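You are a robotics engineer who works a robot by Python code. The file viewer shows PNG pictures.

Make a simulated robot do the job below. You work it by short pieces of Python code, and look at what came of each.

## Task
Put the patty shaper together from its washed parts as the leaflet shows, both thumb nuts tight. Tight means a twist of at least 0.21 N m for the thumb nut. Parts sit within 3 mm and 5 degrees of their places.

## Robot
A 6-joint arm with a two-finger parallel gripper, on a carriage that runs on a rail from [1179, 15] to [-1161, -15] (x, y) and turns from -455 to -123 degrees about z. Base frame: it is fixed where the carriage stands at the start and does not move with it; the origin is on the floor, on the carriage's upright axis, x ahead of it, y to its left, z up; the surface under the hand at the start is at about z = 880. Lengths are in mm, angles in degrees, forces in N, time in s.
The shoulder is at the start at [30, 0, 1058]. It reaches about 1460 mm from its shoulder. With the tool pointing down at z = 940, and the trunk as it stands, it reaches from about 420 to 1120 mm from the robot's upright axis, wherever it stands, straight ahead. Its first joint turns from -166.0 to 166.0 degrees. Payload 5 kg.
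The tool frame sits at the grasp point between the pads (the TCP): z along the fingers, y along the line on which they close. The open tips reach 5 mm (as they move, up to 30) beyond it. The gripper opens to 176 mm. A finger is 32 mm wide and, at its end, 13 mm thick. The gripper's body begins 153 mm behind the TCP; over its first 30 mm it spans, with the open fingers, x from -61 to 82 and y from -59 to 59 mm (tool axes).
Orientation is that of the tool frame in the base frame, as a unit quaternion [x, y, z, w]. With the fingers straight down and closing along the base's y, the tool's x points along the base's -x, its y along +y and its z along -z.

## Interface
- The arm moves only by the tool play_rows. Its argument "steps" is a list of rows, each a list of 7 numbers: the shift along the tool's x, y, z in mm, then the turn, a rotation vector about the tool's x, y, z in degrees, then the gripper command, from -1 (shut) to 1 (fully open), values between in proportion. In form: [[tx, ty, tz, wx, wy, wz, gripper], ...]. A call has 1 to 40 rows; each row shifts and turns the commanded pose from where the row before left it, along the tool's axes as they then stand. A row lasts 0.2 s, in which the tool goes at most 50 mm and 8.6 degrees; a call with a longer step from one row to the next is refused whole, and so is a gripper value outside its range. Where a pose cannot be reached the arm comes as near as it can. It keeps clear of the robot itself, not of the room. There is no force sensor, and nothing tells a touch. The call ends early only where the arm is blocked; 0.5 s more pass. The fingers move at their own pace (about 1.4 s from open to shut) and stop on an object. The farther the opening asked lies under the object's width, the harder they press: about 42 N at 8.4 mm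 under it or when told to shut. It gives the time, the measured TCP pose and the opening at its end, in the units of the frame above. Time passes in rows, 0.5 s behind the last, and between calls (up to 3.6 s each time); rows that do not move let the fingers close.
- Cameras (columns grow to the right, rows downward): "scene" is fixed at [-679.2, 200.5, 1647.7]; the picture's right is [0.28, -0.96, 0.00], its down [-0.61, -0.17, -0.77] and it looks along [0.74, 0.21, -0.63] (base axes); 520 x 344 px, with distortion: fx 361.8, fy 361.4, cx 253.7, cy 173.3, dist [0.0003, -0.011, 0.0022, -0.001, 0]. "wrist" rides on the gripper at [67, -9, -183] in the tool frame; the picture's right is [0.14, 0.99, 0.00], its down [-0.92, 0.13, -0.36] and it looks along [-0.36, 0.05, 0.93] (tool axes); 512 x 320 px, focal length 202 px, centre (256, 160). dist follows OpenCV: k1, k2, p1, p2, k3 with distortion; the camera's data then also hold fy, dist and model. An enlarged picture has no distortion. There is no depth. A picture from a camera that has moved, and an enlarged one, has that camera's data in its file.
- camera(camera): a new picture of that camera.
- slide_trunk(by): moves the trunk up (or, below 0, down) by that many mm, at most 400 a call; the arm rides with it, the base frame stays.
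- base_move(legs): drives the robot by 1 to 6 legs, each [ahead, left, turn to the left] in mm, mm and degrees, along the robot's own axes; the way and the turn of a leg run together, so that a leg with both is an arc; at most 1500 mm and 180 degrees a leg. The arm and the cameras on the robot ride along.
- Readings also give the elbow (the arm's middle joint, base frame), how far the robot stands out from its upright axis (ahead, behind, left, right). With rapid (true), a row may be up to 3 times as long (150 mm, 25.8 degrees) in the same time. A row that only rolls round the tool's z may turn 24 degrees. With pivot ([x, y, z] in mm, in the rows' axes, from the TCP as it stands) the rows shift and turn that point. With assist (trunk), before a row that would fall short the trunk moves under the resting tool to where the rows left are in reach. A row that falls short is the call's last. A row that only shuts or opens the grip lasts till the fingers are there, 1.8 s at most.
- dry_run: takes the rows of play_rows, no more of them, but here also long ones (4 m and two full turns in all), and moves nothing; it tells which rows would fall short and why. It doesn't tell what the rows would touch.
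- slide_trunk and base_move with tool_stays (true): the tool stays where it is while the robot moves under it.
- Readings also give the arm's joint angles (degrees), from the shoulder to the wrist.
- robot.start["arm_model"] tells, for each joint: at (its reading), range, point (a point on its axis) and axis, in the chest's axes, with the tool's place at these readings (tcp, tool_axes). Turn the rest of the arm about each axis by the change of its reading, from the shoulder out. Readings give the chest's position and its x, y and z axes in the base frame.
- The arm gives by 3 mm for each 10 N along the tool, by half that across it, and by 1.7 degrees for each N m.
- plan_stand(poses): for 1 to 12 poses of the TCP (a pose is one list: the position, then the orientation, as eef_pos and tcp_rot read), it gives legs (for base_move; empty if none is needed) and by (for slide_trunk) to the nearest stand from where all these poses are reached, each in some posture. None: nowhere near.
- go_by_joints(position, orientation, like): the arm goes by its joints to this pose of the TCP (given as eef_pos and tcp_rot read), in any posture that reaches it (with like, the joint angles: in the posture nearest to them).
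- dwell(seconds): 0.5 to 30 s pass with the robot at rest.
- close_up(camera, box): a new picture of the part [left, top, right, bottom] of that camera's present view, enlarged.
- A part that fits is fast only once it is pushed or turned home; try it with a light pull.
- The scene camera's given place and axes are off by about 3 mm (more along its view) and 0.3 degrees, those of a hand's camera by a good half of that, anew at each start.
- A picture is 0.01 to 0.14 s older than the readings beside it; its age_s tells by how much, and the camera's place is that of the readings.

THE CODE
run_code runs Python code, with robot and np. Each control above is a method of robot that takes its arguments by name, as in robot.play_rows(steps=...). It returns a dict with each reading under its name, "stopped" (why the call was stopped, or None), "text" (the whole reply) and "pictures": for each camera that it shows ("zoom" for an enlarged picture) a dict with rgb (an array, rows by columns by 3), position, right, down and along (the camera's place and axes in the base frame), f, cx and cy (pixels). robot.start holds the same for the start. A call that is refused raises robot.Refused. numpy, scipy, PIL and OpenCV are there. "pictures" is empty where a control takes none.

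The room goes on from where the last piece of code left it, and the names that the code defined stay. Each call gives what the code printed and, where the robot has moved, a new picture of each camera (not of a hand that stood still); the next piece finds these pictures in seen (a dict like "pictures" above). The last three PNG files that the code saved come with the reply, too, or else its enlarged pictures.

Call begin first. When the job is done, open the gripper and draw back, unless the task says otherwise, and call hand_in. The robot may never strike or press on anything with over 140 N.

Request:
begin()

```text
The code runs in /workdir/runs/start0.
clock: 0.0
eef_pos: [476.9, 587.6, 1246.9]
tcp_rot: [0.0, 1.0, 0.0, 0.0]
opening: 176.0
joint angles: [-52.8, 20.6, 0.0, 83.4, 0.0, 76.0, 52.8]
elbow: [195.0, 216.6, 1648.1]
trunk travel left (down, up): [-25.0, 325.0]
robot x, y, heading: [3.3, -0.1, 0.2]
stands out: [1411.0, 1392.0, 708.0, 247.0]
chest position: [-0.1, -1.1, 1058.1]
chest axes: [[1.0, 0.0, 0.0], [0.0, 1.0, 0.0], [0.0, 0.0, 1.0]]
at 0 s; pictures: scene, wrist
```

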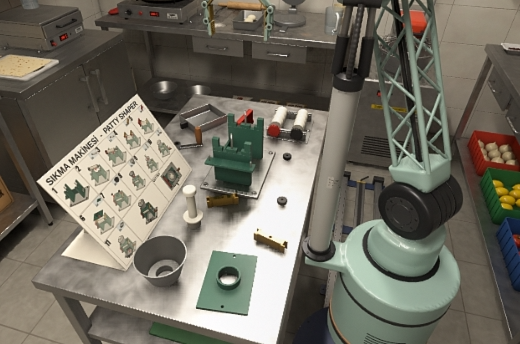

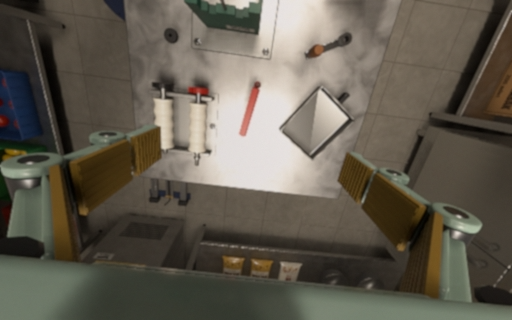

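```python
from PIL import Image
print(robot.start.keys())
print(robot.start['arm_model'])
for k,v in robot.start['pictures'].items():
    print(k,{a:b for a,b in v.items() if a!='rgb'})
r=robot.close_up(camera='scene',box=[30,85,200,275])
print(r['text'])
Image.fromarray(r['pictures']['zoom']['rgb']).save('a.png')
print({a:b for a,b in r['pictures']['zoom'].items() if a!='rgb'}, r['pictures']['zoom']['rgb'].shape)
r=robot.close_up(camera='scene',box=[165,90,335,215])
Image.fromarray(r['pictures']['zoom']['rgb']).save('b.png')
r=robot.close_up(camera='scene',box=[120,175,310,325])
Image.fromarray(r['pictures']['zoom']['rgb']).save('c.png')
```

```text
dict_keys(['stopped', 'text', 'clock', 'eef_pos', 'tcp_rot', 'opening', 'joint angles', 'elbow', 'trunk travel left (down, up)', 'robot x, y, heading', 'stands out', 'chest position', 'chest axes', 'pictures', 'arm_model'])
{'at': [-52.79, 20.58, 0.0, 83.35, 0.0, 76.05, 52.78], 'range': [[-164.0, 164.0], [-84.0, 118.0], [0.0, 0.0], [2.0, 147.0], [-164.0, 164.0], [-115.0, 115.0], [-172.0, 172.0]], 'point': [[30.0, 0.0, -178.0], [30.0, 0.0, 0.0], [71.4, 54.6, 182.4], [193.6, 215.5, 592.3], [288.5, 340.4, 599.7], [476.2, 587.7, 522.7], [476.2, 587.7, 452.7]], 'axis': [[0.0, 0.0, -1.0], [-0.7965, 0.6047, 0.0], [0.0, 0.0, 0.0], [-0.7965, 0.6047, 0.0], [0.5869, 0.773, -0.2409], [-0.7965, 0.6047, 0.0], [0.0002, 0.0002, -1.0]], 'slides': [False, False, False, False, False, False, False], 'tcp': [476.3, 587.8, 189.7], 'tool_axes': [[-1.0, -0.0001, -0.0002], [-0.0001, 1.0, 0.0002], [0.0002, 0.0002, -1.0]]}
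scene {'position': array([-679.2,  200.5, 1647.7]), 'right': array([ 0.2753, -0.9614,  0.    ]), 'down': array([-0.6077, -0.174 , -0.7749]), 'along': array([ 0.745 ,  0.2133, -0.6321]), 'f': 361.8, 'cx': 253.7, 'cy': 173.3, 'fy': 361.4, 'dist': array([ 0.0003, -0.011 ,  0.0022, -0.001 ,  0.    ]), 'model': 'radial', 'age_s': 0.106}
wrist {'position': array([ 408.8,  579.3, 1431.8]), 'right': array([-1.380e-01,  9.905e-01,  5.000e-04]), 'down': array([0.923 , 0.1284, 0.3629]), 'along': array([ 0.3593,  0.0505, -0.9318]), 'f': 201.9, 'cx': 256.0, 'cy': 160.0, 'age_s': 0.018}
1.82 times; it has an f, cx and cy of its own
{'position': array([-679.2,  200.5, 1647.7]), 'right': array([ 0.2753, -0.9614,  0.    ]), 'down': array([-0.6077, -0.174 , -0.7749]), 'along': array([ 0.745 ,  0.2133, -0.6321]), 'f': 658.3, 'cx': 492.9, 'cy': 161.7, 'age_s': 0.106} (347, 520, 3)
at 0 s; pictures: a.png, b.png, c.png
```

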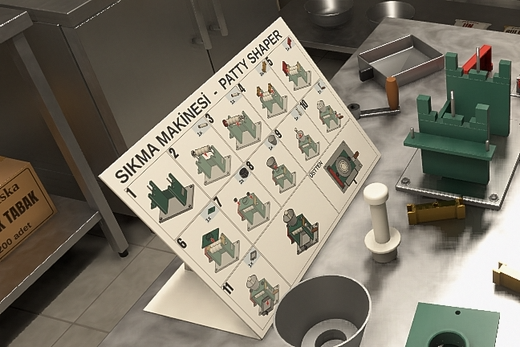

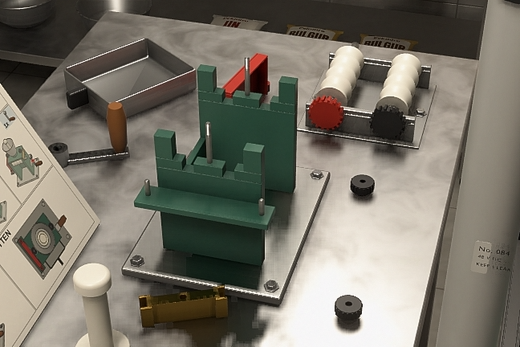

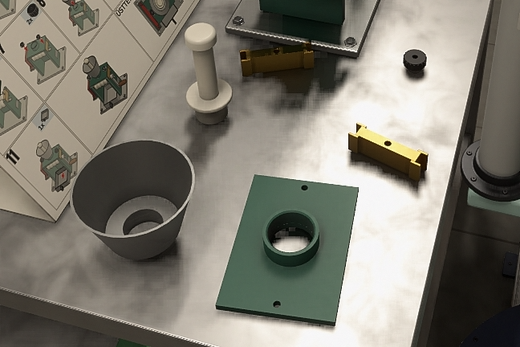

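```python
import cv2
def zoom(cam,box,name=None):
    r=robot.close_up(camera=cam,box=list(box))
    p=r['pictures']['zoom']
    if name: Image.fromarray(p['rgb']).save(name)
    return p
def up(img,s):
    return cv2.resize(img,None,fx=s,fy=s,interpolation=cv2.INTER_CUBIC)
p=zoom('scene',[40,140,127,198]); Image.fromarray(up(p['rgb'],2)).save('a.png')
p=zoom('scene',[90,95,177,153]); Image.fromarray(up(p['rgb'],2)).save('b.png')
p=zoom('scene',[105,140,192,198]); Image.fromarray(up(p['rgb'],2)).save('c.png')
```

```text
at 0 s; pictures: a.png, b.png, c.png
```

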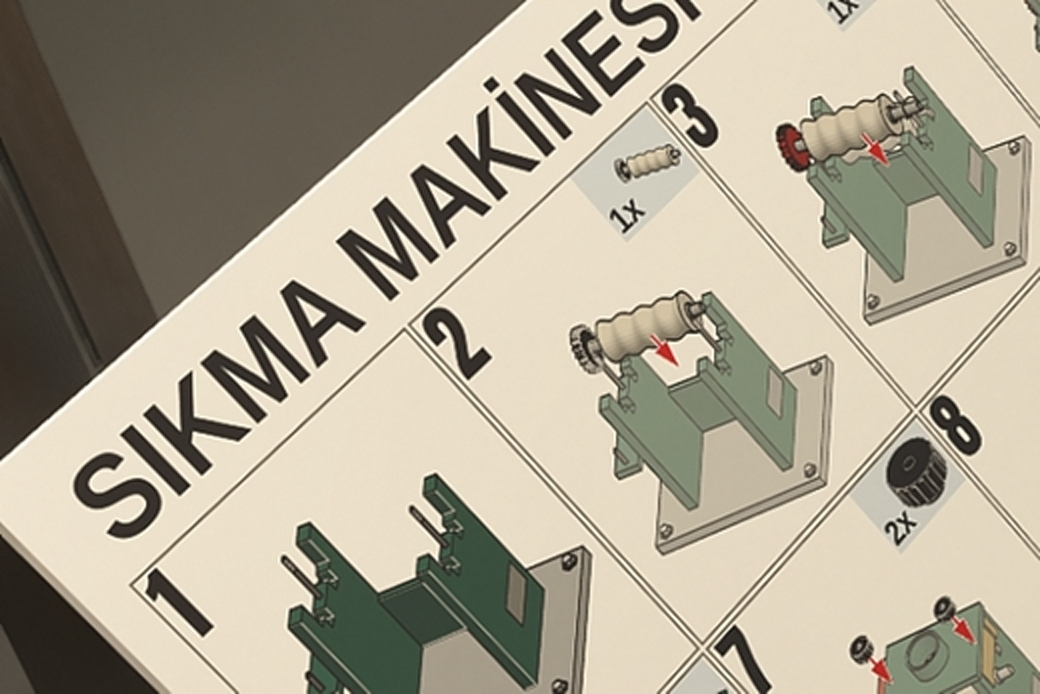

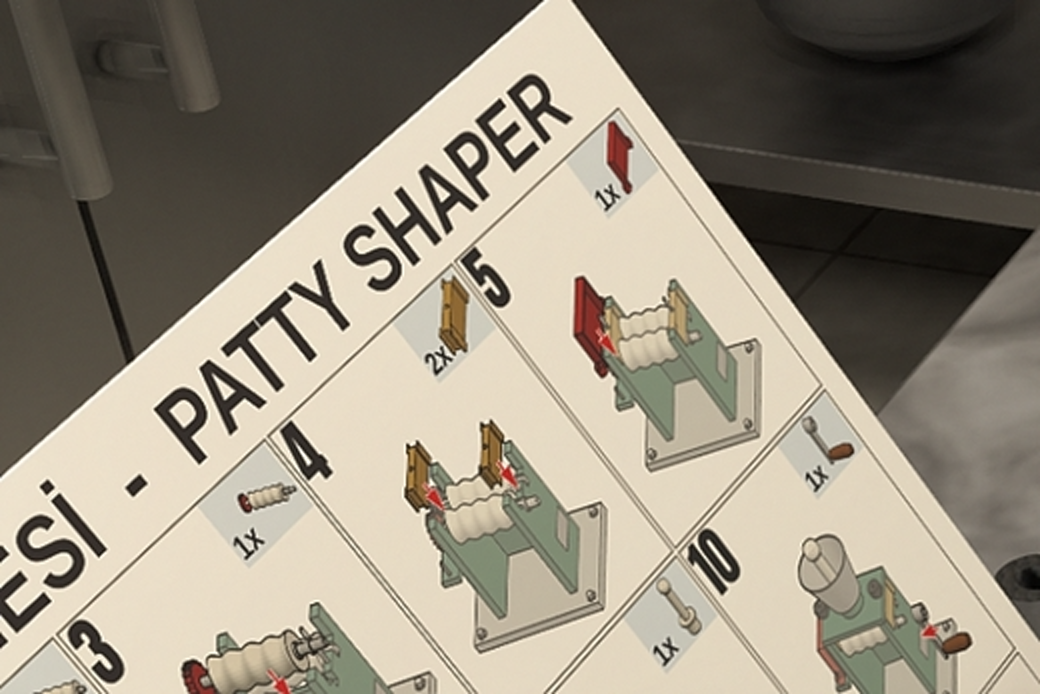

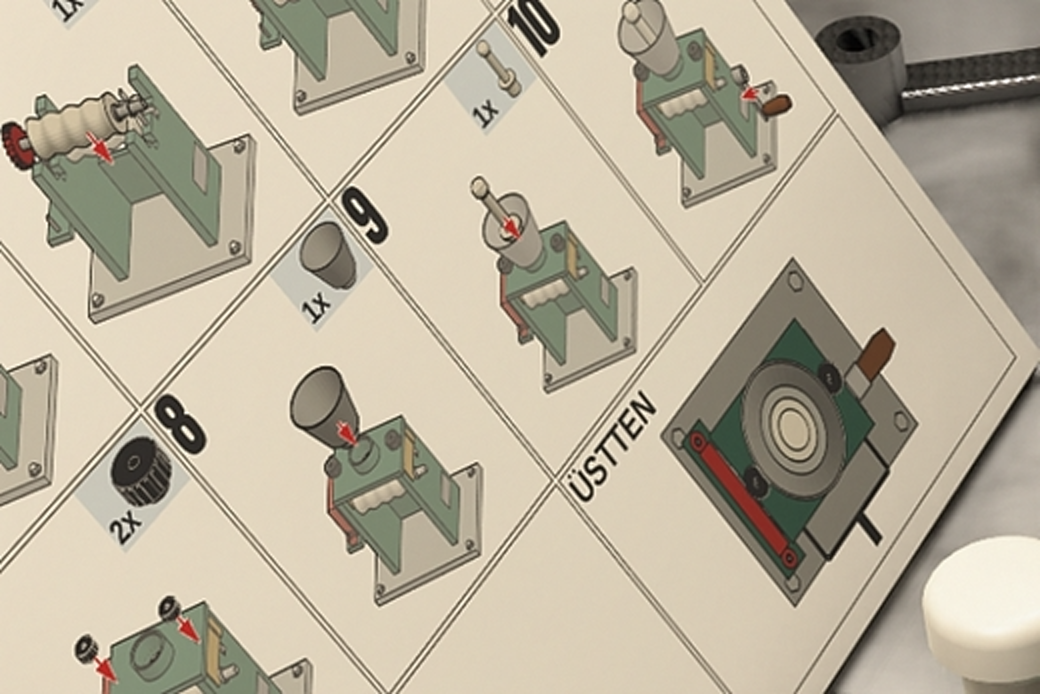

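```python
from scipy.spatial.transform import Rotation as Rot
np.set_printoptions(precision=1,suppress=True,linewidth=160)
def ray(p,u,v):
    if 'dist' in p and p.get('dist') is not None and np.any(p['dist']):
        K=np.array([[p['f'],0,p['cx']],[0,p.get('fy',p['f']),p['cy']],[0,0,1]])
        x,y=cv2.undistortPoints(np.array([[[u,v]]],float),K,np.array(p['dist'],float))[0,0]
    else:
        x=(u-p['cx'])/p['f']; y=(v-p['cy'])/p.get('fy',p['f'])
    d=x*np.array(p['right'])+y*np.array(p['down'])+np.array(p['along'])
    return np.array(p['position'],float),d/np.linalg.norm(d)
def bp(p,u,v,z=880):
    o,d=ray(p,u,v); return o+d*(z-o[2])/d[2]
def proj(p,X):
    X=np.atleast_2d(np.array(X,float))-np.array(p['position'])
    M=np.array([p['right'],p['down'],p['along']]).T
    c=X@np.linalg.inv(M).T
    x=c[:,0]/c[:,2]; y=c[:,1]/c[:,2]
    if 'dist' in p and p.get('dist') is not None and np.any(p['dist']):
        k1,k2,p1,p2,k3=p['dist']; r2=x*x+y*y; f=1+k1*r2+k2*r2**2+k3*r2**3
        x,y=x*f+2*p1*x*y+p2*(r2+2*x*x), y*f+p1*(r2+2*y*y)+2*p2*x*y
    return np.squeeze(np.stack([p['f']*x+p['cx'],p.get('fy',p['f'])*y+p['cy']],1))
def tri(obs):
    A=np.zeros((3,3));b=np.zeros(3);rs=[]
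    for p,u,v in obs:
        o,d=ray(p,u,v);M=np.eye(3)-np.outer(d,d);A+=M;b+=M@o;rs.append((o,M))
    X=np.linalg.solve(A,b)
    return X,[round(float(np.linalg.norm(M@(X-o))),2) for o,M in rs]
S0=robot.start['pictures']['scene'];W0=robot.start['pictures']['wrist']
for n,(u,v) in dict(leafL=(125,270),leafR=(192,170),leafback=(62,254),hopper=(161,275),lid=(228,283),pusher=(193,221),cap1=(222,204),cap2=(270,243),nut1=(282,202),nut2=(287,158),base1=(201,185),base2=(256,196),base3=(274,154),tc1=(32,282),tc2=(327,113),tc3=(197,95),tedge=(279,340)).items():
    print(n,bp(S0,u,v))
for n,(u,v) in dict(nut2=(171,36),base=(273,59),base3=(192,50),guard=(250,110),tray=(318,122),crank=(330,45),rack=(185,120)).items():
    print(n,bp(W0,u,v))
```

```text
leafL [-235.1  665.6  880. ]
leafR [185.2 665.8 880. ]
leafback [-236.2  852.5  880. ]
hopper [-223.7  571.2  880. ]
lid [-199.7  403.   880. ]
pusher [-32.2 568.  880. ]
cap1 [ 57.1 511.5 880. ]
cap2 [-50.1 334.6 880. ]
nut1 [115.8 338.1 880. ]
nut2 [340.7 369.8 880. ]
base1 [121.4 606.6 880. ]
base2 [119.9 421.8 880. ]
base3 [351.3 419.7 880. ]
tc1 [-328.9  866.4  880. ]
tc2 [699.5 272.8 880. ]
tc3 [700.2 865.2 880. ]
tedge [-302.9  251.7  880. ]
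nut2 [337.4 366.5 880. ]
base [352.3 613.8 880. ]
base3 [360.  416.4 880. ]
guard [481.6 573.5 880. ]
tray [487.8 761.7 880. ]
crank [303.6 744.3 880. ]
rack [532.5 401.6 880. ]
at 0 s; pictures: none, as the robot has not moved
```

```python
import time
for (u,v),x in (((36,182),-235),((137,94),185)):
    o,d=ray(S0,u,v); print(o+d*(x-o[0])/d[0])
class St: pass
st=St()
def upd(r):
    st.r=r; st.p=np.array(r['eef_pos'],float); st.R=Rot.from_quat(r['tcp_rot']); st.open=r['opening']
    return r
upd(robot.start); st.cp=st.p.copy(); st.cR=st.R; st.g=1.0
RD=Rot.from_quat([0,1,0,0])
def Rz(a): return Rot.from_euler('z',a,degrees=True)
def Rx(a): return Rot.from_euler('x',a,degrees=True)
def Ry(a): return Rot.from_euler('y',a,degrees=True)
def down(yaw): return Rz(yaw)*RD
def mkrows(p0,R0,p1,R1,g,v=30,w=7,n=None):
    p1=np.array(p1,float)
    rv=(R0.inv()*R1).as_rotvec()
    if n is None: n=max(1,int(np.ceil(max(np.linalg.norm(p1-p0)/v,np.degrees(np.linalg.norm(rv))/w))))
    rows=[];R=R0
    for i in range(n):
        t=R.inv().apply((p1-p0)/n)
        rows.append([*map(float,t),*map(float,np.degrees(rv/n)),float(g)])
        R=R*Rot.from_rotvec(rv/n)
    return rows
def show():
    e=st.p-st.cp; er=np.degrees((st.R*st.cR.inv()).as_rotvec())
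    print('t',st.r['clock'],'p',st.p,'err',np.round(e,2),'rerr',np.round(er,2).tolist(),'open',st.open,'J',st.r['joint angles'],'stop',st.r['stopped'])
Rl=Rx(25)*down(90)
print(Rl.as_matrix().round(2).tolist())
rows=mkrows(st.cp,st.cR,[-25,600,1230],Rl,1)
print(len(rows))
print(robot.dry_run(steps=rows)['text'])
```

```text
[-235.   819.2 1136.8]
[ 185.   815.1 1142.5]
[[-0.0, -1.0, 0.0], [-0.91, 0.0, 0.42], [-0.42, 0.0, -0.91]]
17
would fall short: row 1, 2, 3, 4, 5, 6, 7, 8, 9, 10, 11, 12, 13, 14, 15, 17 (row 1: the arm would meet the robot's body; short by 14.0 mm and 2.0 degrees; no clear posture reaches the last pose from here; with assist the robot looks for a place from which the rows are in reach)
at 0 s; pictures: scene, wrist
```

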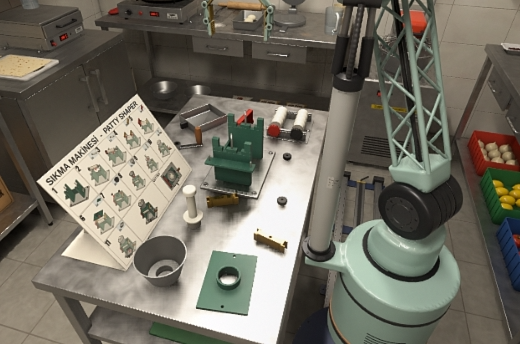

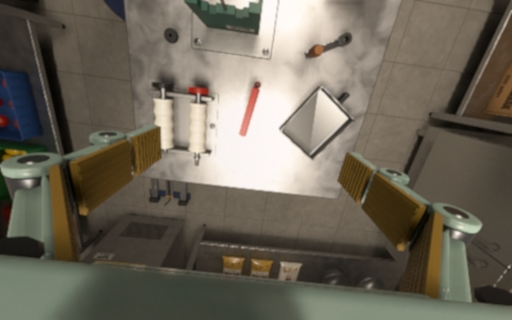

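```python
r=upd(robot.base_move(legs=[[0,0,90]],tool_stays=True)); print(r['text'])
```

```text
clock: 13.2
eef_pos: [457.2, 603.1, 1247.7]
tcp_rot: [-0.017, 1.0, -0.001, -0.001]
opening: 176.0
joint angles: [40.5, 20.2, 0.0, 83.9, 0.1, 75.9, 49.3]
elbow: [165.9, 241.5, 1649.3]
trunk travel left (down, up): [-25.0, 325.0]
robot x, y, heading: [3.7, -1.2, 91.9]
stands out: [708.0, 247.0, 1393.0, 1411.0]
chest position: [-0.1, -1.0, 1058.1]
chest axes: [[-0.0317, 0.9995, -0.0001], [-0.9995, -0.0317, 0.0001], [0.0001, 0.0001, 1.0]]
at 13 s; pictures: scene, wrist
```

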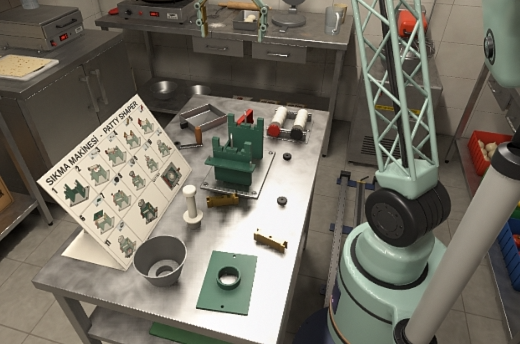

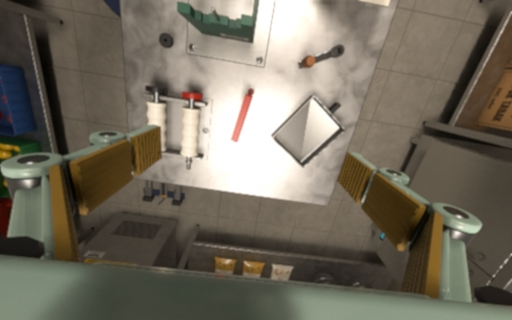

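```python
def rail(dx,turn=0,stay=True):
    h=np.radians(st.r['robot x, y, heading'][2]-0.73)
    r=upd(robot.base_move(legs=[[float(dx*np.cos(h)),float(-dx*np.sin(h)),float(turn)]],tool_stays=stay))
    st.cp=st.p.copy(); st.cR=st.R
    return r
r=rail(650); print(r['text'])
r=rail(0,38); print(r['text'])
```

```text
clock: 26.2
eef_pos: [450.1, 606.2, 1247.9]
tcp_rot: [-0.011, 1.0, 0.001, 0.001]
opening: 176.0
joint angles: [-17.0, 8.2, 0.0, 101.2, 0.0, 70.6, 106.8]
elbow: [592.2, 166.7, 1692.4]
trunk travel left (down, up): [-25.0, 325.0]
robot x, y, heading: [635.4, 7.3, 91.0]
stands out: [720.0, 247.0, 2028.0, 773.0]
chest position: [635.8, 8.6, 1057.3]
chest axes: [[-0.0195, 0.9998, 0.0], [-0.9998, -0.0195, -0.0001], [-0.0001, 0.0, 1.0]]
clock: 32.1
eef_pos: [453.0, 606.2, 1248.6]
tcp_rot: [-0.011, 1.0, 0.002, 0.002]
opening: 176.0
joint angles: [22.9, 8.3, 0.0, 101.1, -0.1, 70.6, 104.7]
elbow: [581.3, 165.7, 1691.8]
trunk travel left (down, up): [-25.0, 325.0]
robot x, y, heading: [637.5, 11.9, 128.8]
stands out: [1357.0, 583.0, 1679.0, 691.0]
chest position: [635.9, 8.6, 1057.3]
chest axes: [[-0.6275, 0.7787, 0.0], [-0.7787, -0.6275, -0.0001], [-0.0001, 0.0, 1.0]]
at 32 s; pictures: scene, wrist
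```

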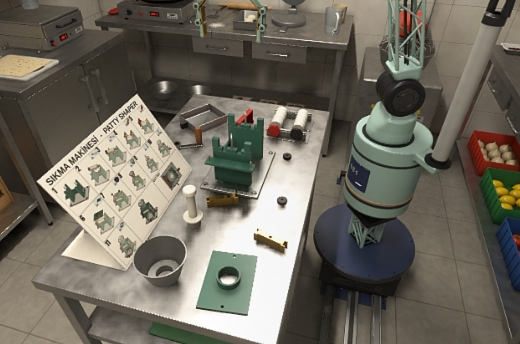

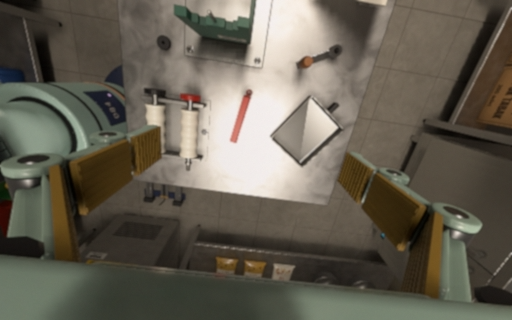

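```python
def play(rows,**kw):
    for i in range(0,len(rows),40):
        r=upd(robot.play_rows(steps=rows[i:i+40],**kw))
        if r['stopped']: 
            print('STOPPED',r['stopped']); print(r['text'])
            st.cp=st.p.copy(); st.cR=st.R
            raise RuntimeError('stopped')
    return r
def go(p=None,R=None,g=None,v=30,w=7,n=None,check=True,quiet=False,hold=0):
    p=st.cp if p is None else np.array(p,float); R=st.cR if R is None else R; g=st.g if g is None else g
    rows=mkrows(st.cp,st.cR,p,R,g,v,w,n)+[[0,0,0,0,0,0,float(g)]]*hold
    if check and len(rows)<=40:
        t=robot.dry_run(steps=rows)['text']
        if 'would fall short' in t: print(t); raise RuntimeError('unreachable')
    st.g=g
    play(rows); st.cp=p.copy(); st.cR=R
    if not quiet: show()
    return st.r
print(robot.dry_run(steps=mkrows(st.cp,st.cR,[-25,600,1247],Rl,1))['text'])
go([-25,600,1247],Rl)
go([-15,600,1130],Rl)
print(st.r['text'])
```

```text
every row is in reach
t 35.7 p [ -22.   601.4 1249.9] err [3.  1.4 2.9] rerr [-0.07, -0.31, 0.26] open 176.0 J [-17.4, 24.1, 0.0, 81.5, -23.6, 62.2, 64.9] stop None
t 36.9 p [ -15.3  601.7 1128.9] err [-0.3  1.7 -1.1] rerr [0.16, 0.12, 0.19] open 176.0 J [-17.0, 26.5, 0.0, 92.5, -27.5, 49.4, 71.7] stop None
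clock: 36.9
eef_pos: [-15.3, 601.7, 1128.9]
tcp_rot: [0.691, -0.689, -0.155, -0.153]
opening: 176.0
joint angles: [-17.0, 26.5, 0.0, 92.5, -27.5, 49.4, 71.7]
elbow: [342.4, 216.1, 1618.2]
joints allow a turn about the tool's z of: [100.0, -240.0]
trunk travel left (down, up): [-25.0, 325.0]
robot x, y, heading: [637.4, 11.9, 128.8]
stands out: [1357.0, 583.0, 1679.0, 691.0]
chest position: [636.1, 8.4, 1057.3]
chest axes: [[-0.6274, 0.7787, 0.0002], [-0.7787, -0.6274, 0.0], [0.0001, -0.0002, 1.0]]
at 37 s; pictures: scene, wrist
```

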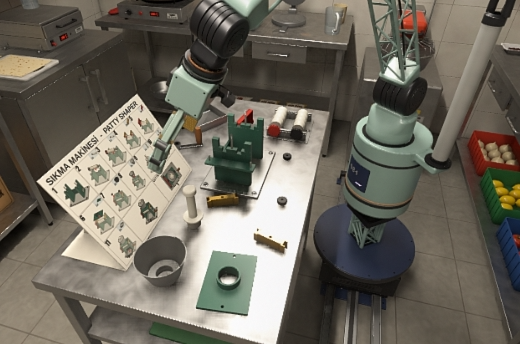

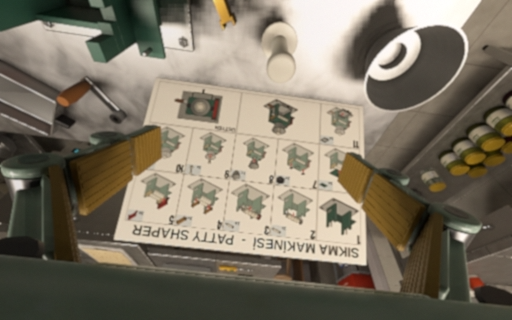

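```python
def zr(box,name,s=2,rot=True,cam='wrist'):
    p=zoom(cam,box); im=p['rgb']
    if rot: im=im[::-1,::-1]
    Image.fromarray(up(np.ascontiguousarray(im),s)).save(name); return p
zr([272,182,368,242],'a.png')
zr([180,176,276,236],'b.png')
zr([110,170,206,230],'c.png')
```

```text
at 37 s; pictures: a.png, b.png, c.png
```

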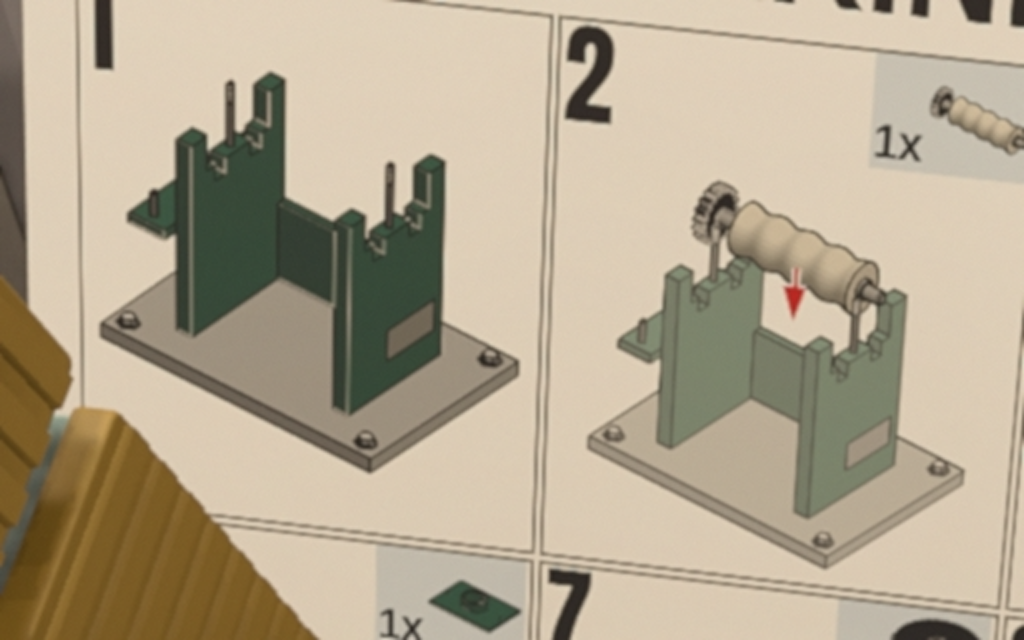

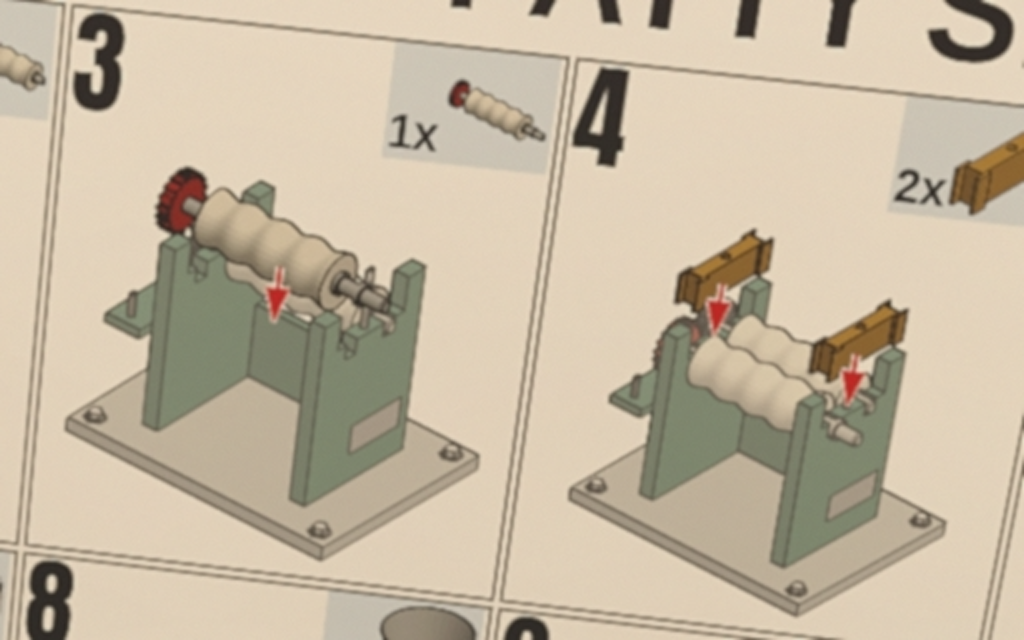

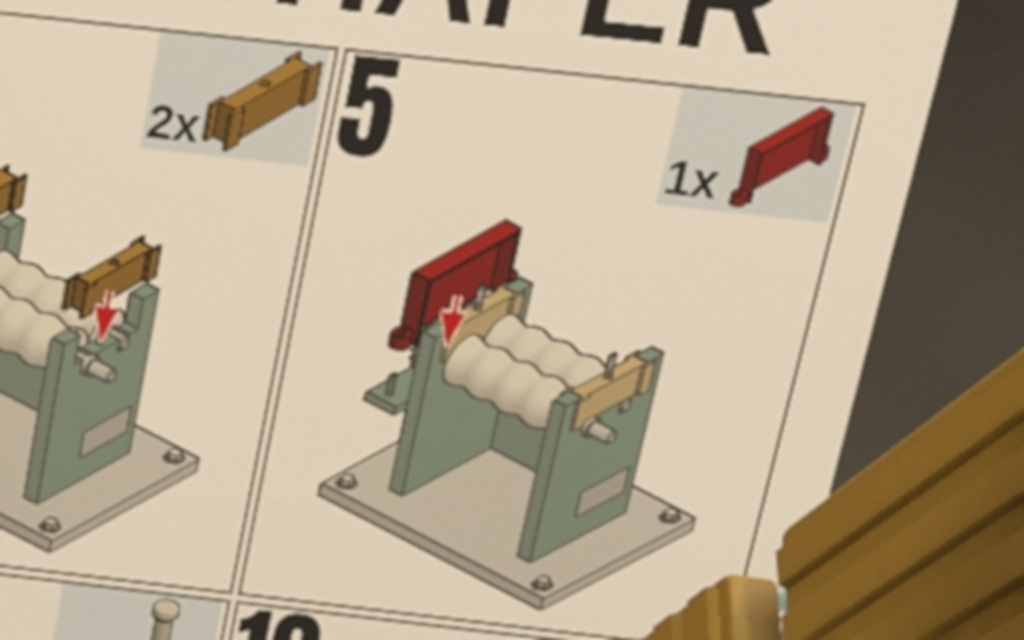

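```python
zr([235,130,325,186],'a.png')
zr([150,120,240,176],'b.png')
zr([165,80,245,130],'c.png')
```

```text
at 37 s; pictures: a.png, b.png, c.png
```

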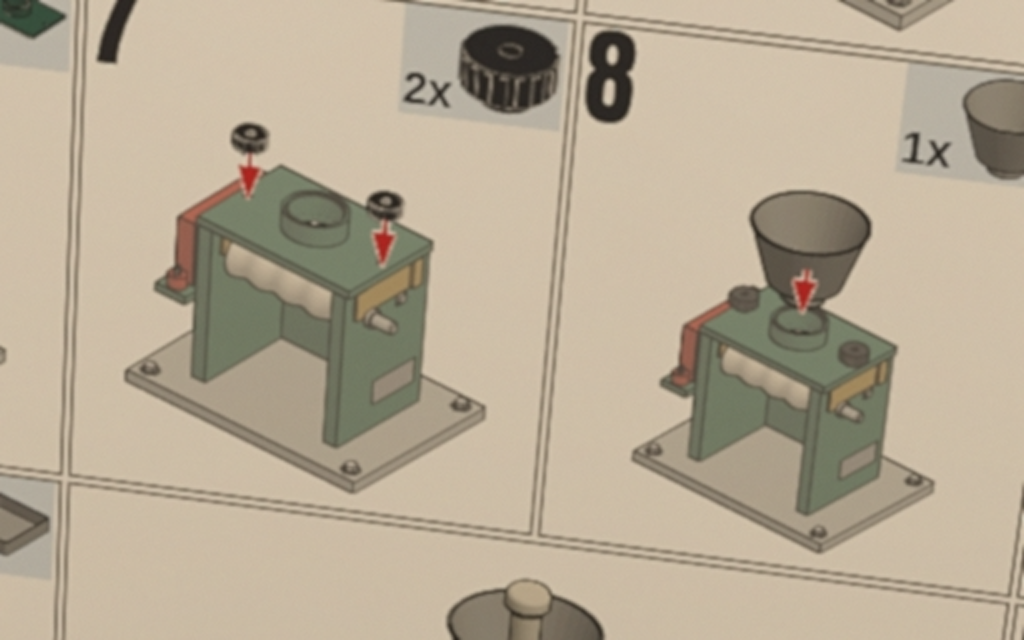

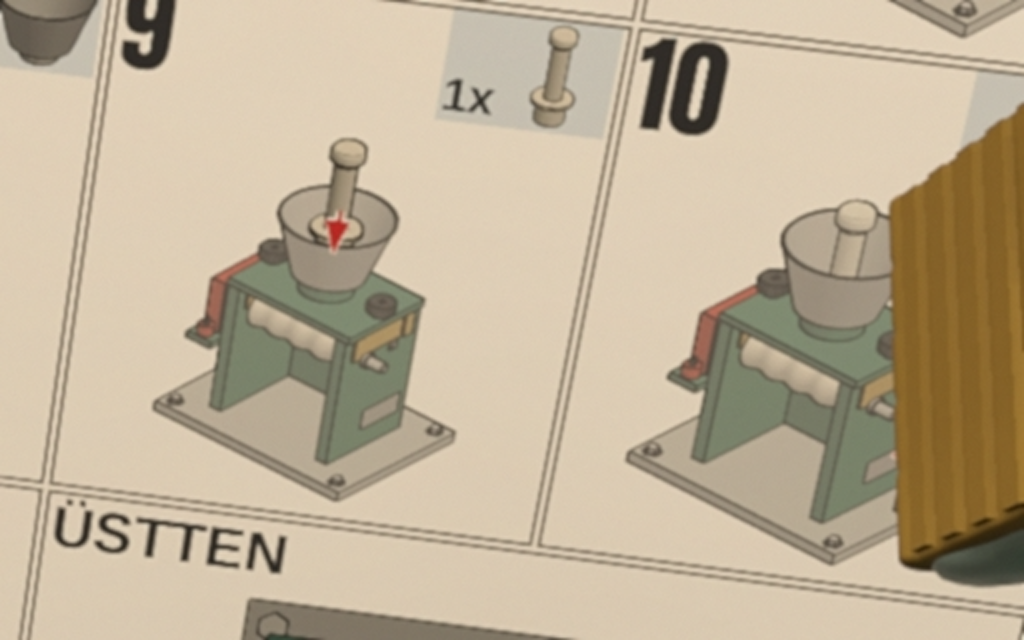

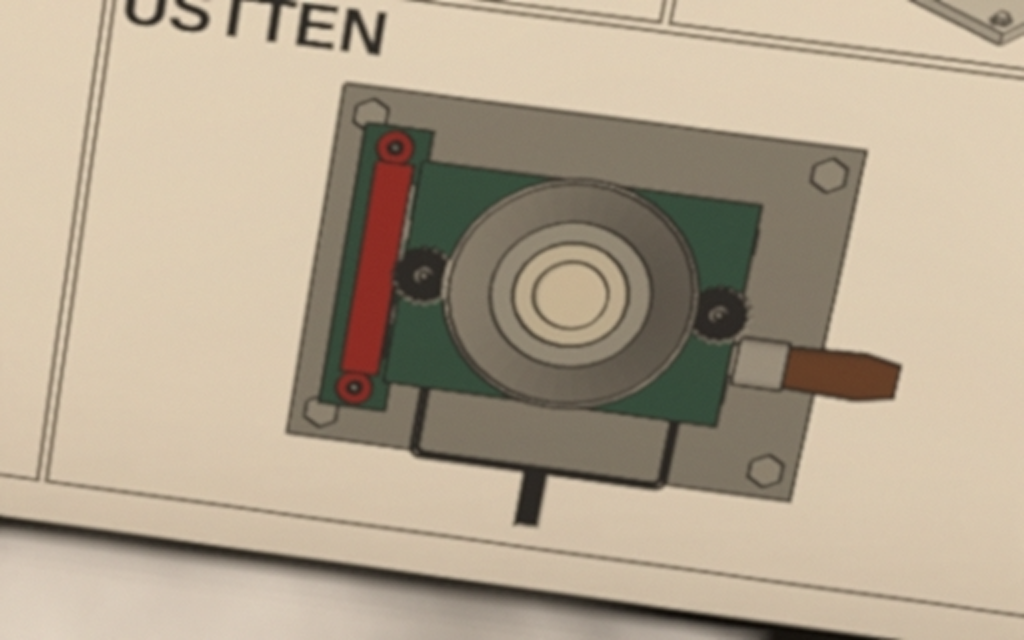

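```python
zr([245,88,325,138],'a.png')
zr([305,95,375,140],'b.png')
go([45,600,1130],Rl)
q=robot.camera(camera='wrist')['pictures']['wrist']
zr([165,122,245,172],'c.png')
```

```text
t 37.7 p [  43.5  600.8 1132.2] err [-1.5  0.8  2.2] rerr [0.24, 0.64, 0.47] open 176.0 J [-14.3, 22.2, 0.0, 99.6, -27.9, 45.3, 70.4] stop None
at 38 s; pictures: scene, wrist, a.png, b.png, c.png
```

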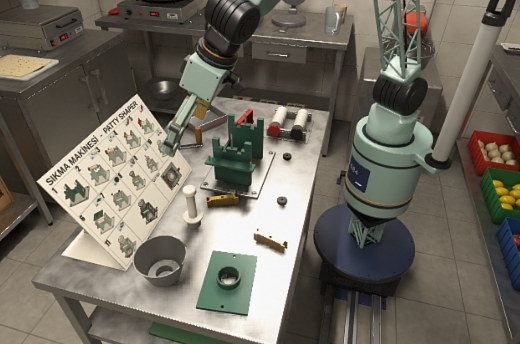

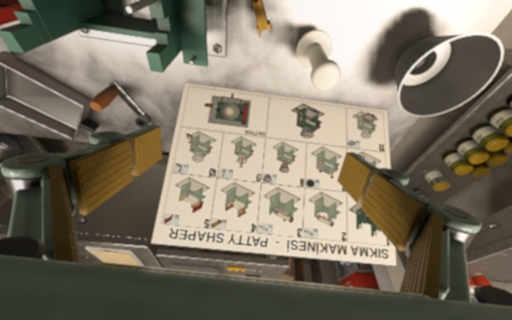

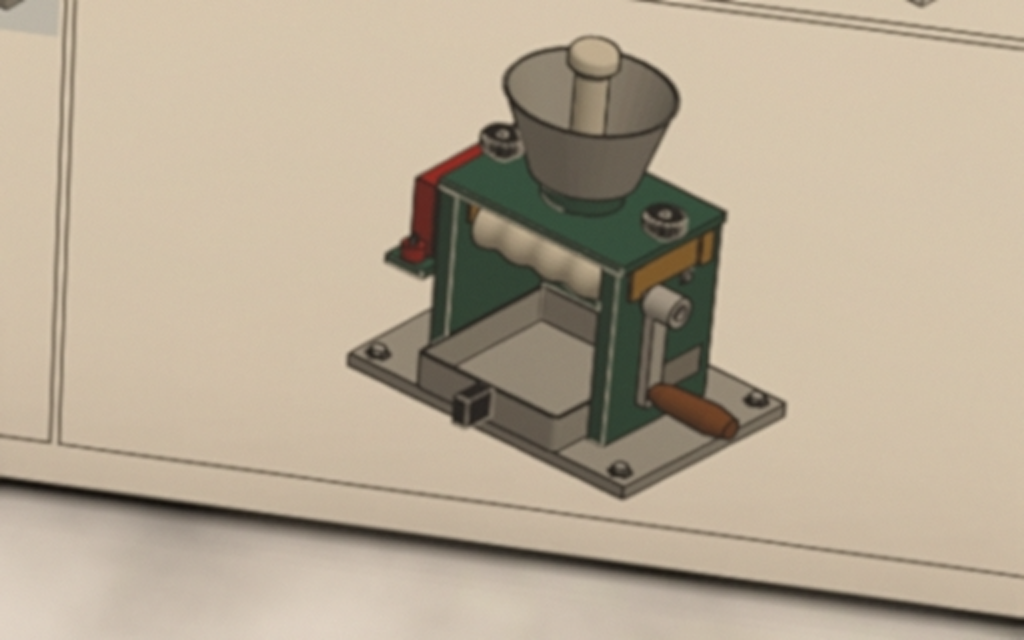

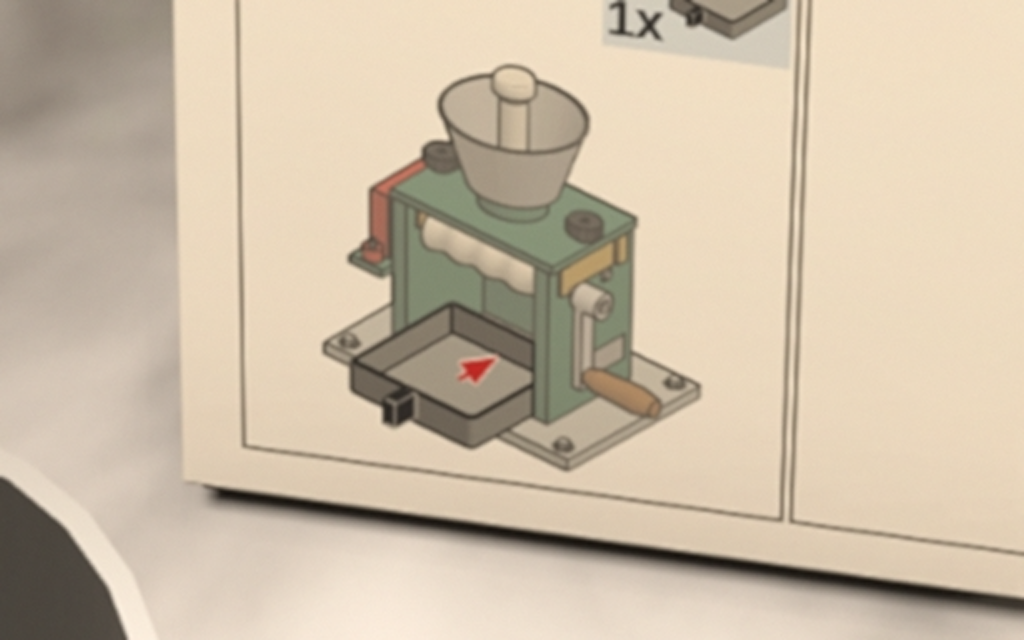

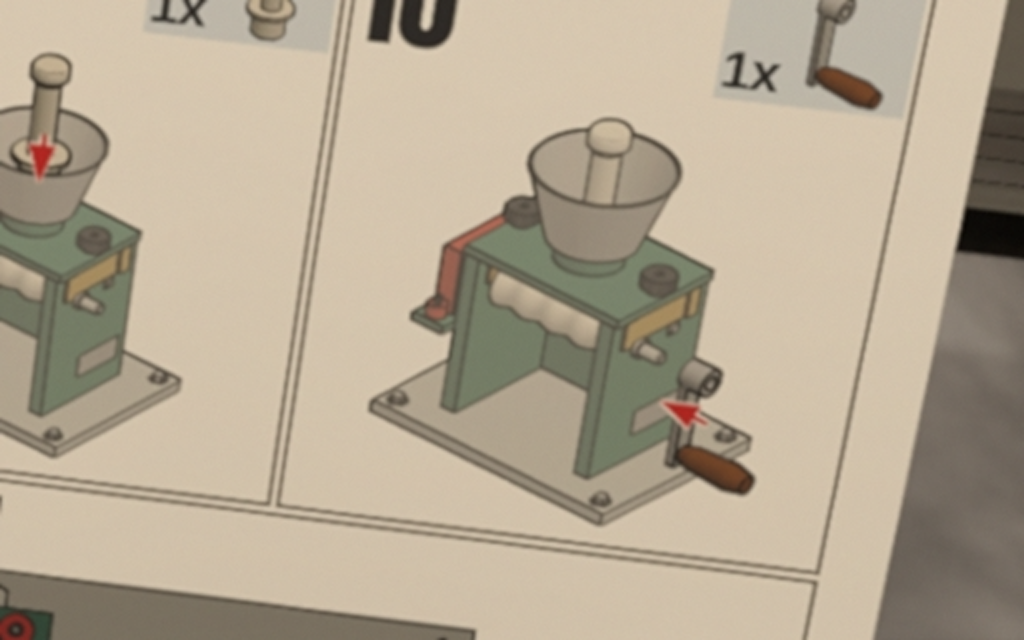

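```python
for i in range(3):
    upd(robot.dwell(seconds=1)); show()
go([45,560,1220],down(90))
go([238,540,1150],down(90),hold=3)
for i in range(2):
    upd(robot.dwell(seconds=1)); show()
print(st.r['text'])
```

```text
t 38.7 p [  44.2  601.4 1133. ] err [-0.8  1.4  3. ] rerr [-0.01, 0.26, 0.31] open 176.0 J [-14.4, 22.5, 0.0, 99.0, -27.8, 46.1, 70.4] stop None
t 39.7 p [  44.2  601.4 1133. ] err [-0.8  1.4  3. ] rerr [-0.01, 0.26, 0.31] open 176.0 J [-14.4, 22.5, 0.0, 99.0, -27.8, 46.1, 70.4] stop None
t 40.7 p [  44.2  601.4 1133. ] err [-0.8  1.4  3. ] rerr [-0.01, 0.26, 0.31] open 176.0 J [-14.4, 22.5, 0.0, 99.0, -27.8, 46.1, 70.4] stop None
t 42.0 p [  46.6  560.3 1222.4] err [1.6 0.3 2.4] rerr [-0.16, 0.32, 0.32] open 176.0 J [-8.3, 24.6, 0.0, 79.9, 0.3, 75.3, 46.8] stop None
t 44.1 p [ 238.6  539.6 1150.1] err [ 0.6 -0.4  0.1] rerr [-0.24, 0.41, 0.16] open 176.0 J [2.3, 14.1, 0.0, 105.7, 0.5, 60.2, 36.1] stop None
t 45.1 p [ 238.4  539.7 1150.2] err [ 0.4 -0.3  0.2] rerr [-0.16, 0.32, 0.16] open 176.0 J [2.2, 14.2, 0.0, 105.6, 0.4, 60.2, 36.2] stop None
t 46.1 p [ 238.4  539.7 1150.3] err [ 0.4 -0.3  0.3] rerr [-0.16, 0.32, 0.16] open 176.0 J [2.2, 14.2, 0.0, 105.6, 0.4, 60.2, 36.2] stop None
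clock: 46.1
eef_pos: [238.4, 539.7, 1150.3]
tcp_rot: [0.708, -0.706, -0.001, 0.003]
opening: 176.0
joint angles: [2.2, 14.2, 0.0, 105.6, 0.4, 60.2, 36.2]
elbow: [497.6, 196.2, 1677.7]
trunk travel left (down, up): [-25.0, 325.0]
robot x, y, heading: [637.4, 11.9, 128.8]
stands out: [1357.0, 583.0, 1679.0, 691.0]
chest position: [635.9, 8.6, 1057.3]
chest axes: [[-0.6274, 0.7787, 0.0], [-0.7787, -0.6274, 0.0], [0.0, 0.0, 1.0]]
at 46 s; pictures: scene, wrist
```

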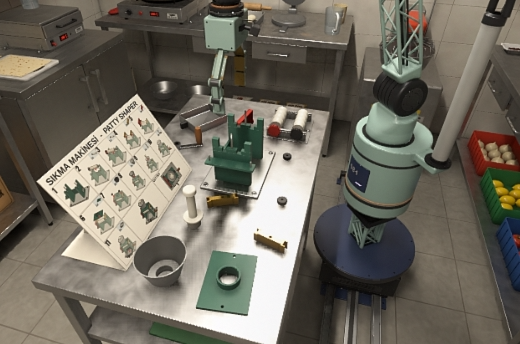

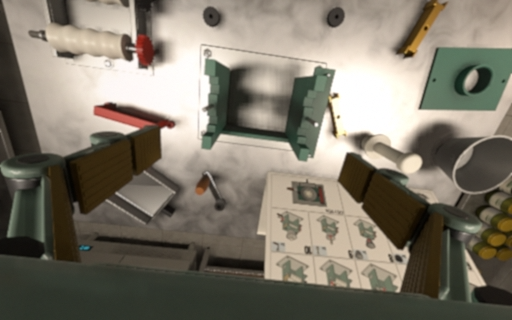

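```python
import pickle,os
P={}
def snap(key,box,cam='wrist',s=2,name=None):
    p=zoom(cam,box); p=dict(p); p['tp']=st.p.copy(); p['tR']=st.R; p['cp']=st.cp.copy(); p['cR']=st.cR; p['cam']=cam
    # keep an upscaled copy whose pixel coordinates match the saved picture
    im=up(p['rgb'],s) if s!=1 else p['rgb']
    p['rgb']=im; p['f']=p['f']*s; p['cx']=(p['cx']+0.5)*s-0.5; p['cy']=(p['cy']+0.5)*s-0.5
    P[key]=p
    Image.fromarray(im).save(name or key+'.png'); return p
p=snap('m0',[170,35,370,165])
p=snap('m0a',[170,55,266,155])
p=snap('m0b',[265,60,361,165])
print({a:b for a,b in p.items() if a!='rgb'})
```

```text
{'position': array([ 249. ,  471.5, 1333.3]), 'right': array([-1. , -0.1,  0. ]), 'down': array([-0.1,  0.9,  0.4]), 'along': array([-0.1,  0.4, -0.9]), 'f': 1230.8, 'cx': 165.1, 'cy': 610.1, 'age_s': 0.02, 'tp': array([ 238.4,  539.7, 1150.3]), 'tR': Rotation.from_matrix(array([[ 0., -1., -0.],
                            [-1., -0., -0.],
                            [ 0.,  0., -1.]])), 'cp': array([ 238.,  540., 1150.]), 'cR': Rotation.from_matrix(array([[-0., -1.,  0.],
                            [-1.,  0.,  0.],
                            [-0.,  0., -1.]])), 'cam': 'wrist'}
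at 46 s; pictures: m0.png, m0a.png, m0b.png
```

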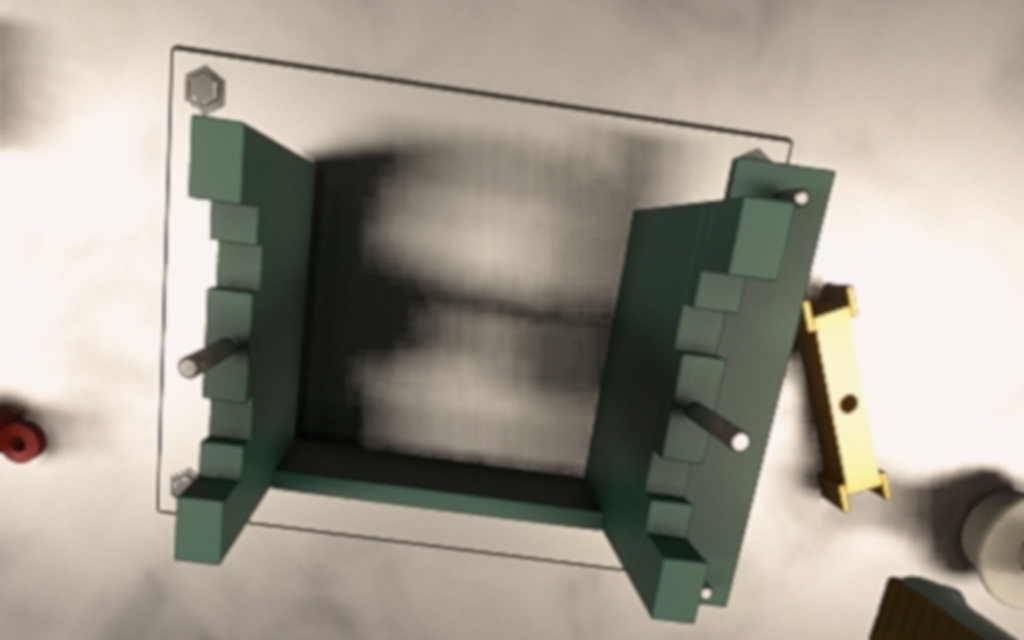

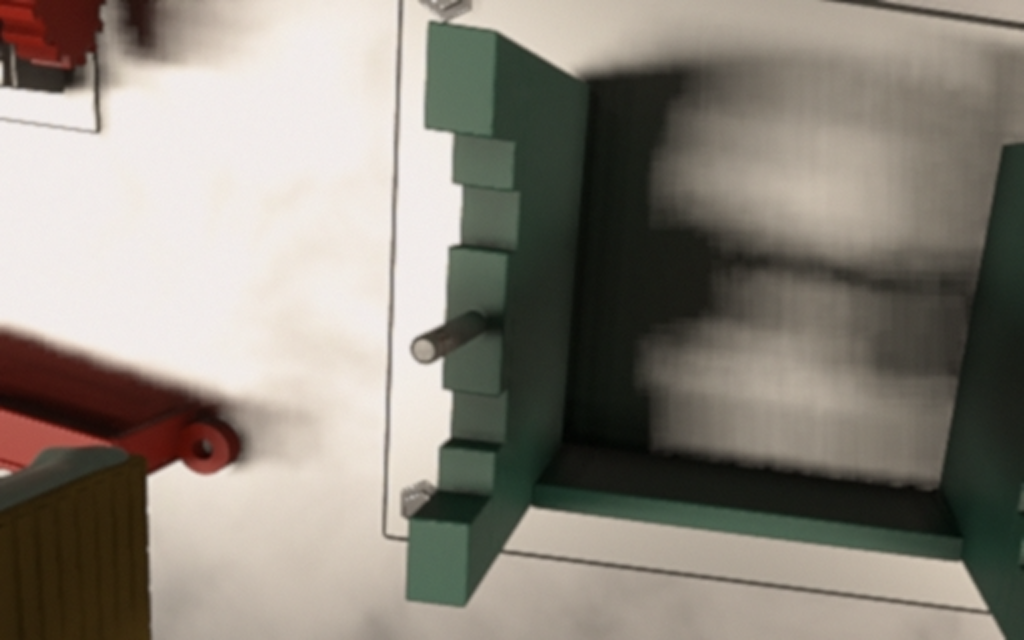

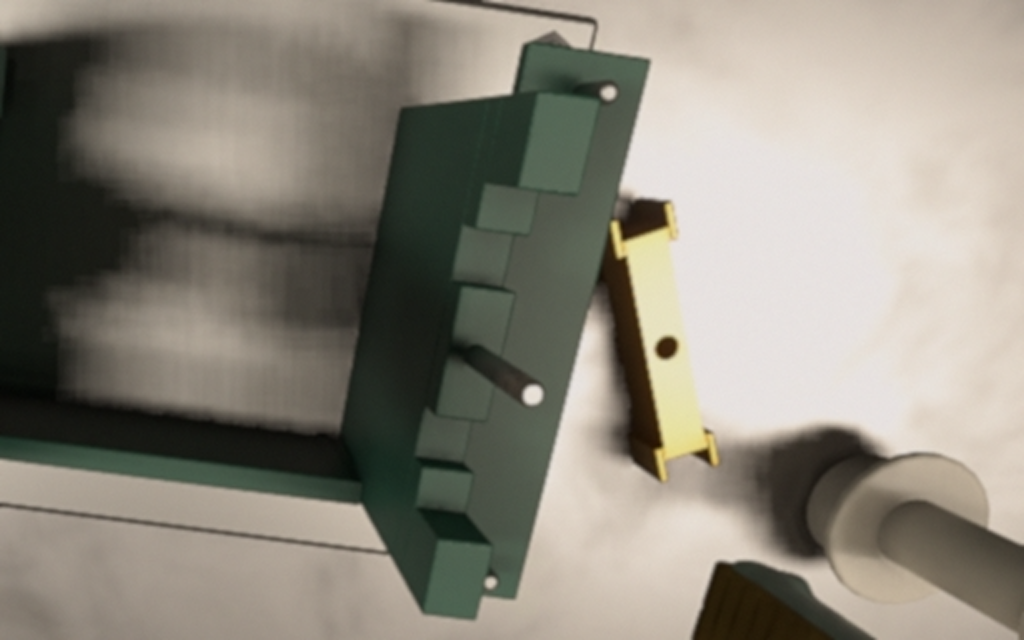

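```python
def wcam():
    return robot.camera(camera='wrist')['pictures']['wrist']
def snapat(key,X,half,cam='wrist',s=2,name=None,c=None):
    if c is None: c=wcam() if cam=='wrist' else S0
    u,v=proj(c,X); W,H=(512,320) if cam=='wrist' else (520,344)
    hw=half; hh=half*H/W
    u=np.clip(u,hw,W-hw); v=np.clip(v,hh,H-hh)
    return snap(key,[float(u-hw),float(v-hh),float(u+hw),float(v+hh)],cam,s,name)
def settle(t=0.6):
    upd(robot.dwell(seconds=t))
C=np.array([238,515,1010.])
go([290,515,1150],down(0),hold=3); settle(); show()
snapat('m1',C,110)
go([238,540,1170],down(90),hold=0)
go([190,515,1150],down(180),hold=3); settle(); show()
snapat('m2',C,110)
go([238,470,1150],down(270),hold=3); settle(); show()
snapat('m3',C,110)
```

```text
t 49.4 p [ 290.   514.2 1148.3] err [ 0.  -0.8 -1.7] rerr [-0.23, 0.23, 0.11] open 176.0 J [4.9, 10.1, 0.0, 111.3, 0.4, 58.6, 123.7] stop None
t 50.0 p [ 290.   514.1 1148.4] err [ 0.  -0.9 -1.6] rerr [-0.23, 0.23, 0.23] open 176.0 J [4.9, 10.1, 0.0, 111.3, 0.4, 58.7, 123.7] stop None
t 53.1 p [ 238.5  538.9 1169.5] err [ 0.5 -1.1 -0.5] rerr [-0.16, 0.16, 0.32] open 176.0 J [2.2, 13.5, 0.0, 103.9, 0.3, 62.8, 36.3] stop None
t 56.4 p [ 191.1  514.1 1150.3] err [ 1.1 -0.9  0.3] rerr [-0.11, 0.11, 0.23] open 176.0 J [-2.6, 15.0, 0.0, 104.3, 0.3, 60.7, -48.9] stop None
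t 57.0 p [ 191.2  514.1 1150.3] err [ 1.2 -0.9  0.3] rerr [-0.11, 0.11, 0.11] open 176.0 J [-2.6, 15.0, 0.0, 104.3, 0.3, 60.7, -48.9] stop None
t 60.3 p [ 237.9  470.1 1149.4] err [-0.1  0.1 -0.6] rerr [0.16, -0.0, 0.0] open 176.0 J [-2.0, 9.7, 0.0, 111.8, 0.0, 58.4, -139.1] stop None
t 60.9 p [ 238.   470.2 1149.3] err [ 0.   0.2 -0.7] rerr [-0.0, -0.0, 0.0] open 176.0 J [-2.0, 9.7, 0.0, 111.8, 0.0, 58.4, -139.1] stop None
at 61 s; pictures: scene, wrist, m1.png, m2.png, m3.png
```

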